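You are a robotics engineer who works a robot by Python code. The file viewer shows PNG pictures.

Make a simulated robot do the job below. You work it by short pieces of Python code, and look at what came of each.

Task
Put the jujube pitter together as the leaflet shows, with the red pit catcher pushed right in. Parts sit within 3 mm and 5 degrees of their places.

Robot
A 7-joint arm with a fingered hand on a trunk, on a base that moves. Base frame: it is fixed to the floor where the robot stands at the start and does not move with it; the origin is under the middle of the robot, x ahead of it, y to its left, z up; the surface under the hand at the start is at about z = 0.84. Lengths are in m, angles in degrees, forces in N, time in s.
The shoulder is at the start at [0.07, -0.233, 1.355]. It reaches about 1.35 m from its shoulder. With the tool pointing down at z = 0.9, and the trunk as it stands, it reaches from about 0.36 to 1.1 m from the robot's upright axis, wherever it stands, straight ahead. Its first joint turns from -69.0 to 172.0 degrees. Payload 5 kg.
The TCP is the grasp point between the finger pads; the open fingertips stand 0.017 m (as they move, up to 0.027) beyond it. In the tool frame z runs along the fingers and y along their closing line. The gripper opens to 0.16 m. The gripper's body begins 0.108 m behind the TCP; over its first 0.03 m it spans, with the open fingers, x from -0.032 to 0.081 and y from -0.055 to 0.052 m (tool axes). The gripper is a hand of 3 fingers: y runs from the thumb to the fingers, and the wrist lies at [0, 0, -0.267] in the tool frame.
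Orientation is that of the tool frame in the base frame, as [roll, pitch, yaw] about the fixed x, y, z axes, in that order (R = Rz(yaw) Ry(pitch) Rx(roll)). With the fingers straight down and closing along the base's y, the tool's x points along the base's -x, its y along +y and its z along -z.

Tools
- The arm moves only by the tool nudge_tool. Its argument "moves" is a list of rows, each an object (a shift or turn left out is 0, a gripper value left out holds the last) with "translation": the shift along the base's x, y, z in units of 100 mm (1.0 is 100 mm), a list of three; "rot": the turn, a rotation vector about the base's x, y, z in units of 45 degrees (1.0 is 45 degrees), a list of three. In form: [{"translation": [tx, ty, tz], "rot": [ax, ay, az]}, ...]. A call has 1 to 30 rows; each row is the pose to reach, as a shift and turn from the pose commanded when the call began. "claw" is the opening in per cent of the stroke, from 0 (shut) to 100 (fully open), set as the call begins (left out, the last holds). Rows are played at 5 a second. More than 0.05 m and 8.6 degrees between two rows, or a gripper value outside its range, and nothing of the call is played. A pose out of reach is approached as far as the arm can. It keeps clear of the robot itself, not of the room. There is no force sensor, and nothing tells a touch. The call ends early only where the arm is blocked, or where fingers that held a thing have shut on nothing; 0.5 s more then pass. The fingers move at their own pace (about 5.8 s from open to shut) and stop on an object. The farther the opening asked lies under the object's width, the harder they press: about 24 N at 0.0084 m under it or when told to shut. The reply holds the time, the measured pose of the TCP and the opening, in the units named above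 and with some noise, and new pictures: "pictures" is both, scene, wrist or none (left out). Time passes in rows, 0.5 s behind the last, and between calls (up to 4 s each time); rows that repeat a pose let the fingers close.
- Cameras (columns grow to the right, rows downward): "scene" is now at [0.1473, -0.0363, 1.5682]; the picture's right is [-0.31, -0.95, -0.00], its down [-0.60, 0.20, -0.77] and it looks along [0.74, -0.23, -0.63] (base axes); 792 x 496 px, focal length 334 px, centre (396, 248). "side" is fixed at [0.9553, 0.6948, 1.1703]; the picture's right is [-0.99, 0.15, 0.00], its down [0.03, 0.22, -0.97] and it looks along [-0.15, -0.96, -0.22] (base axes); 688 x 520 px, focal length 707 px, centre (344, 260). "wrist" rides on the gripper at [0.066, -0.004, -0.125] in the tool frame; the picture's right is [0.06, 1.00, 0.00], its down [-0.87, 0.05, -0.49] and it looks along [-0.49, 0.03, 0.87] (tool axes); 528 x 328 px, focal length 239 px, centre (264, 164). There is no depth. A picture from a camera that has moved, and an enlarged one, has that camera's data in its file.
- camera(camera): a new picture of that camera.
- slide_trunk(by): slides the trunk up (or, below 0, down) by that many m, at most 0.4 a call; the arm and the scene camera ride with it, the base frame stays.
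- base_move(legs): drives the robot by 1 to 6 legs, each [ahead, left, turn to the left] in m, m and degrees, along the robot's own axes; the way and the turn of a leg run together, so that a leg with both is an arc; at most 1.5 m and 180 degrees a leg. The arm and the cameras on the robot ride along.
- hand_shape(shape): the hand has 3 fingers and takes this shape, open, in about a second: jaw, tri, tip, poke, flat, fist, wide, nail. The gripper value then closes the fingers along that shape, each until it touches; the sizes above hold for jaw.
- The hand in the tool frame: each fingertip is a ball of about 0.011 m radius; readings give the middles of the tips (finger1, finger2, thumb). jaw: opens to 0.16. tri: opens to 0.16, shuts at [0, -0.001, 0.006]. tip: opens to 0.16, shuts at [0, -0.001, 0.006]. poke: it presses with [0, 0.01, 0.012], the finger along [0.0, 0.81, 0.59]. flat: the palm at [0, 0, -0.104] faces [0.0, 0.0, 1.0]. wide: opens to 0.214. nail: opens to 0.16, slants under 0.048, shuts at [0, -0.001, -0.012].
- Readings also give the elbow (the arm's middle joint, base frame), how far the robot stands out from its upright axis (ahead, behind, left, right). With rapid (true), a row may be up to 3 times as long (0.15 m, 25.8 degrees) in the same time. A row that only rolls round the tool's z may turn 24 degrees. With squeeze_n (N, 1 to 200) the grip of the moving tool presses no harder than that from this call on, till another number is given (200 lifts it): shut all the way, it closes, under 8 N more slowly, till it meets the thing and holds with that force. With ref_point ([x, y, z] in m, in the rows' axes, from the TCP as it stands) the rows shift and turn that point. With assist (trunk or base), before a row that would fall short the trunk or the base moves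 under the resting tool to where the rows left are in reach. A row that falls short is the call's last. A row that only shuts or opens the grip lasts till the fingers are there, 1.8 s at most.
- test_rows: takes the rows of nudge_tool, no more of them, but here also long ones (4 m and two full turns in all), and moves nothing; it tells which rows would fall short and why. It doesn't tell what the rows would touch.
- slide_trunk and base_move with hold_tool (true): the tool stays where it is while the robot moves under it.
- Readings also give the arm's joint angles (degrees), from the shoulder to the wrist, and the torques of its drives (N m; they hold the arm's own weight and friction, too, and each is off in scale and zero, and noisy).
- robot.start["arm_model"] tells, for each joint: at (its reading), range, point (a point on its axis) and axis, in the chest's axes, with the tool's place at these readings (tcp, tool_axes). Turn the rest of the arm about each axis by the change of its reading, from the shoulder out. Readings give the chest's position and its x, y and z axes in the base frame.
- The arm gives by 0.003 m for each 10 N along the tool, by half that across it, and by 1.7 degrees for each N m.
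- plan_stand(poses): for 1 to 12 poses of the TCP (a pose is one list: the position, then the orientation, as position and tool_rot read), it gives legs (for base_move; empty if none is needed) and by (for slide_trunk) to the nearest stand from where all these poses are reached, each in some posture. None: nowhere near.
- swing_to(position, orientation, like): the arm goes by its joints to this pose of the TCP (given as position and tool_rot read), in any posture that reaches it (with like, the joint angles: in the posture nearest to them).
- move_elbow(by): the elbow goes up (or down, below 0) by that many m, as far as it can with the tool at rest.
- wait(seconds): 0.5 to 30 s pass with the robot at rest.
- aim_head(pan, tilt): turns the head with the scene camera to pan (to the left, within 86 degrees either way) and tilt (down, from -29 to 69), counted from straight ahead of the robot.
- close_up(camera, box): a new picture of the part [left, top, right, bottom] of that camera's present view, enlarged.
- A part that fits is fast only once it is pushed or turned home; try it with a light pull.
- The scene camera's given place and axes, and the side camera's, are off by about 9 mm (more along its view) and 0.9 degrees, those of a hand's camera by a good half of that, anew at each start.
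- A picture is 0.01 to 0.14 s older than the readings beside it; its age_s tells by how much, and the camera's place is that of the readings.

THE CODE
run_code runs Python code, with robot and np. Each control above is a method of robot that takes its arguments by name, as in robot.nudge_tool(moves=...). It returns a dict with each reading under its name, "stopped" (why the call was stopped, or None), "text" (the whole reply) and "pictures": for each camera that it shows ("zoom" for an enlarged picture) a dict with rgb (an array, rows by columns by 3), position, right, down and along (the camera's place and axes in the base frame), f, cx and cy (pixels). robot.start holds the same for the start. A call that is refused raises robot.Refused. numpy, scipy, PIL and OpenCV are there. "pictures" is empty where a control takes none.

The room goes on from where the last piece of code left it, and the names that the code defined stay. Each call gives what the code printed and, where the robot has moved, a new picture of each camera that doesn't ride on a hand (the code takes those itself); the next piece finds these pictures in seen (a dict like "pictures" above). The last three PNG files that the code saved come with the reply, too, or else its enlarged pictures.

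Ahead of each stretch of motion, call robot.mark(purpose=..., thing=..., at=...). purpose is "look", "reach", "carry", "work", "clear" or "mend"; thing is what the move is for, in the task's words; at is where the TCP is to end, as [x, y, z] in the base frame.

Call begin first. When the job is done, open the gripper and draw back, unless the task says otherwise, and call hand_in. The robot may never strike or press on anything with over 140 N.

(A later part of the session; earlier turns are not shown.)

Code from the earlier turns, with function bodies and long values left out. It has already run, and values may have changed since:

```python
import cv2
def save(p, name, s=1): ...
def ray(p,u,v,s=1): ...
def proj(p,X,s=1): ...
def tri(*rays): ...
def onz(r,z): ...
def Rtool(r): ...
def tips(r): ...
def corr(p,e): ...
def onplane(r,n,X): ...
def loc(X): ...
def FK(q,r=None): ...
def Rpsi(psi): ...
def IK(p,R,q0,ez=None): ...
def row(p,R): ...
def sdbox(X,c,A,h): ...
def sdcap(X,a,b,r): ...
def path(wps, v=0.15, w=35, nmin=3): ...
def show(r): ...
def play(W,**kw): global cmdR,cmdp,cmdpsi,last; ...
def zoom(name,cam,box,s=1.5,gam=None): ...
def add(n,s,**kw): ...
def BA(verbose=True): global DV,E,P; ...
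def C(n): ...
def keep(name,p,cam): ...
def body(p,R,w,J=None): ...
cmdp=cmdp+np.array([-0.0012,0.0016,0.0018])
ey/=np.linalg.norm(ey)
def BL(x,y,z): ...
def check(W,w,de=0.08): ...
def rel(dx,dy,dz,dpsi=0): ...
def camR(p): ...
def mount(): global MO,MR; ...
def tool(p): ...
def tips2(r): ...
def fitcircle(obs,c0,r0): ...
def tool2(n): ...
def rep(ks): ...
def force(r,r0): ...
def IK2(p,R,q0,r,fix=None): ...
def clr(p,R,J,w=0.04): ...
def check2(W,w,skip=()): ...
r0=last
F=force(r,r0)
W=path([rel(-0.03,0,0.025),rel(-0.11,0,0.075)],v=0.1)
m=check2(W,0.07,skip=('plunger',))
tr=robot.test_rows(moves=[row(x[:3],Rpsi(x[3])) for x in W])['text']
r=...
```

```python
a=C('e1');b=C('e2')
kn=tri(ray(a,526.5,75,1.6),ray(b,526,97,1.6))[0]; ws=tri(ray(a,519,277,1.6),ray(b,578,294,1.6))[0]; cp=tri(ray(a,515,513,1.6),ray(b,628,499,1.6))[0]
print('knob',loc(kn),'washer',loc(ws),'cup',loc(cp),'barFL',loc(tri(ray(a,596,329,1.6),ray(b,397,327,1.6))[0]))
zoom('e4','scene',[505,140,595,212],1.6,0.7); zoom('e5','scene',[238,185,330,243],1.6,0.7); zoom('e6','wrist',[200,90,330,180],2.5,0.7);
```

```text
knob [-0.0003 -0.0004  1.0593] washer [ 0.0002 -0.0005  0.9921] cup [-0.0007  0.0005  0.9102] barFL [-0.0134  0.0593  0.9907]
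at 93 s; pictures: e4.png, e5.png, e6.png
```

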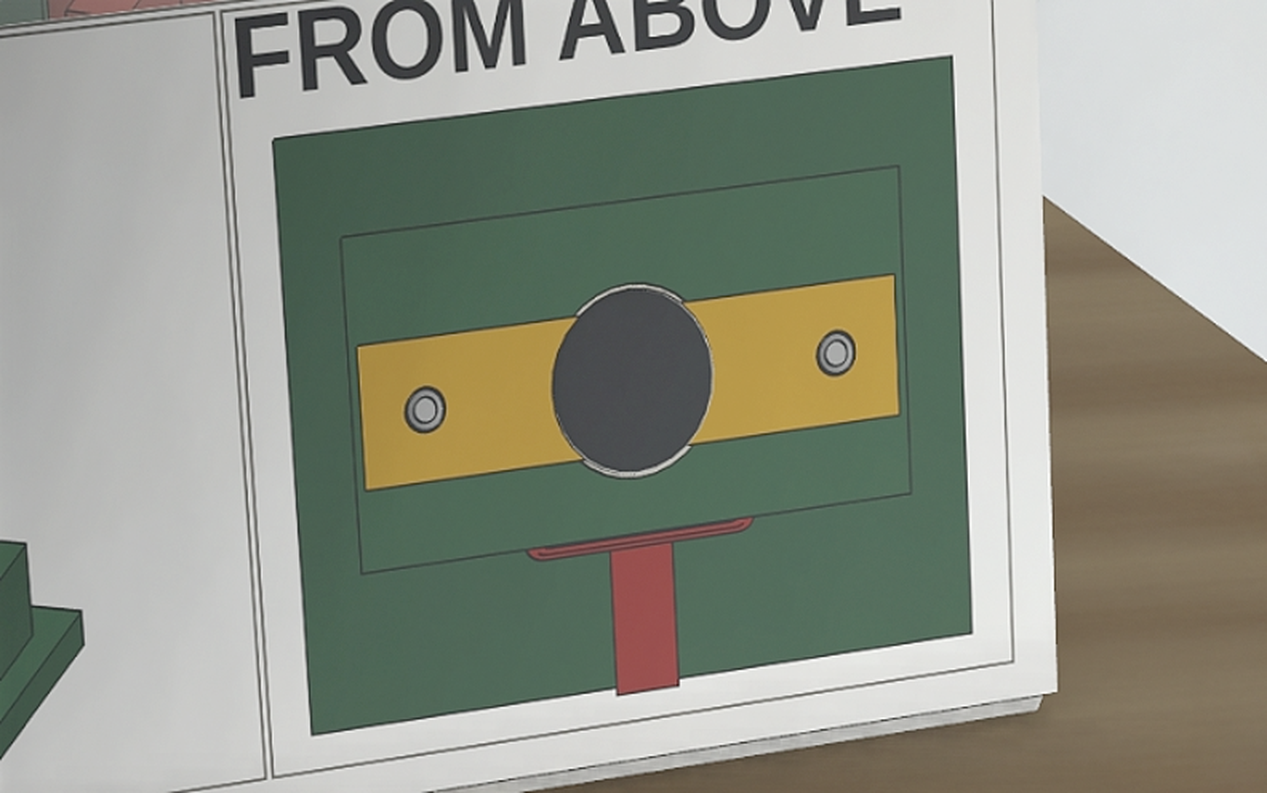

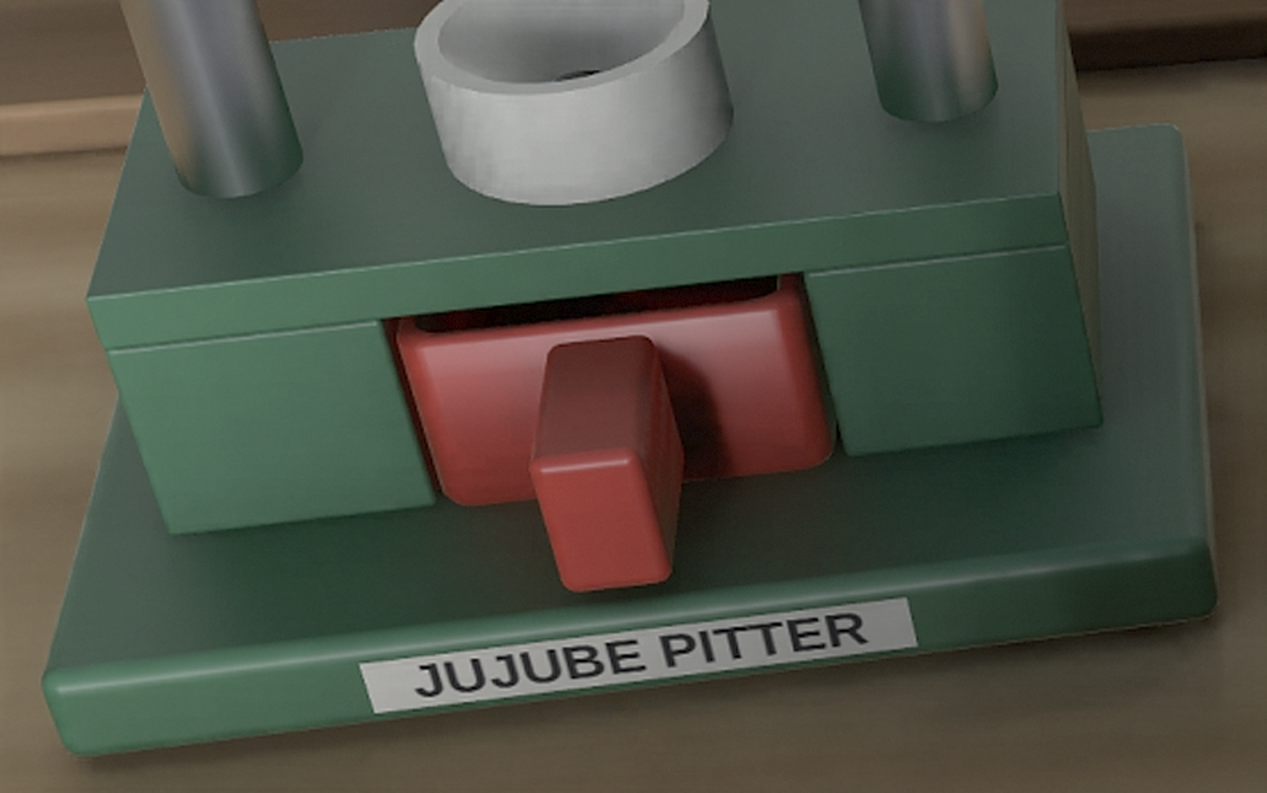

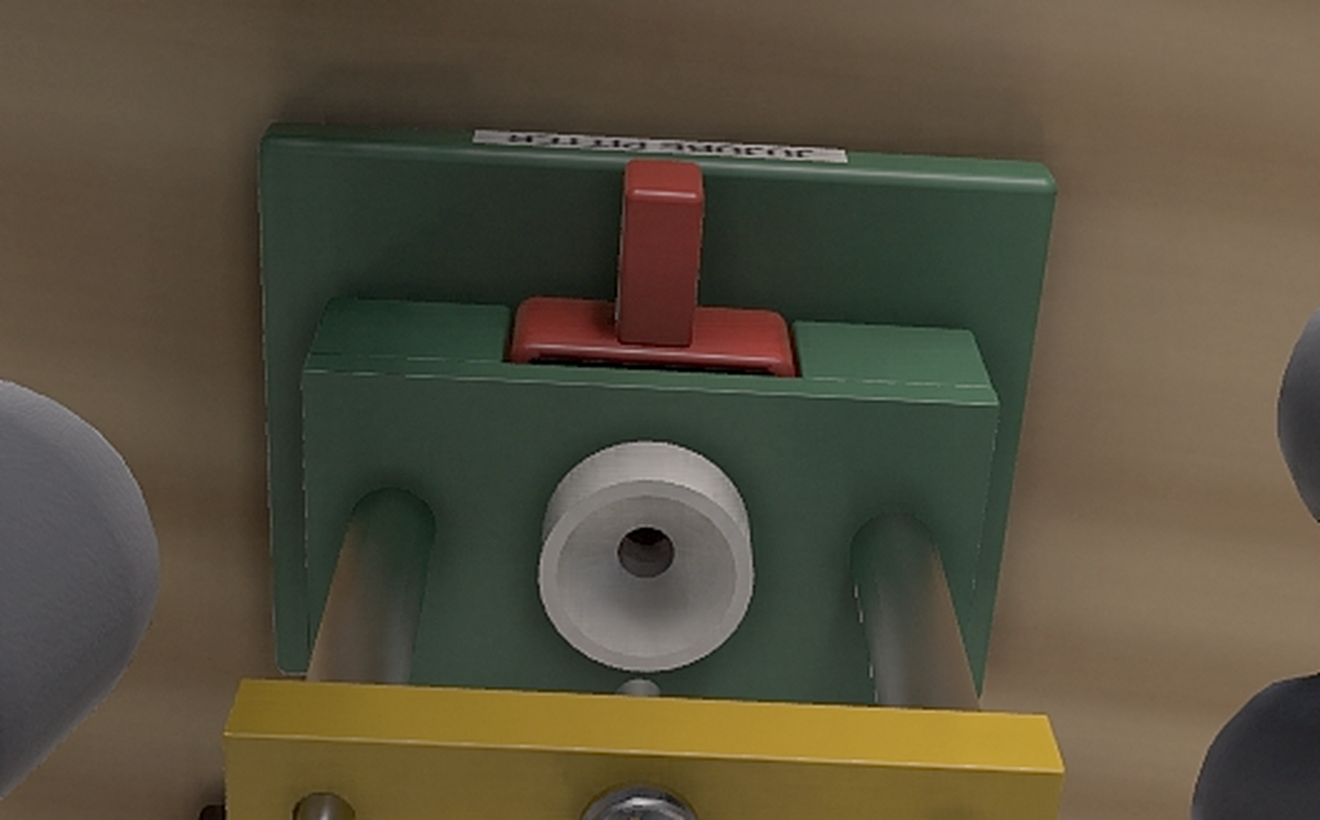

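```python
src=np.array([(341,238),(899,166),(911,493),(362,573),(425,409),(836,353)],float)
dst=np.array([(0.0346,0.0617),(0.0346,-0.0617),(-0.0298,-0.0617),(-0.0298,0.0617),(0,0.046),(0,-0.046)])
H,_=cv2.findHomography(src,dst*1000)
print('leaflet (mm): handle end L,R, front face',cv2.perspectiveTransform(np.array([[(618,695),(679,685),(641,547)]],float),H)[0].round(1))
print('actual',[loc(onplane(ray(C('e3'),*uv,1.5),ey,BL(0,0.006,0)))*1000 for uv in [(514,312),(511,420)]])
w=C('e6'); fl=loc(onz(ray(w,998,405,2.5),0.8937));fr=loc(onz(ray(w,303,371,2.5),0.8937)); print(fl,fr,loc(onz(ray(w,663,195,2.5),0.8795)))
```

```text
leaflet (mm): handle end L,R, front face [[-61.2   6.8]
 [-61.1  -7.1]
 [-32.7  -0. ]]
actual [array([-61.1247,   6.    , 878.8109]), array([-61.4822,   6.    , 861.0832])]
[-0.0292  0.0618  0.8937] [-0.0292 -0.0621  0.8937] [-0.06    0.0001  0.8795]
at 93 s; pictures: none, as the robot has not moved
```

Request:
hand_in()

```text
Handed in.
```

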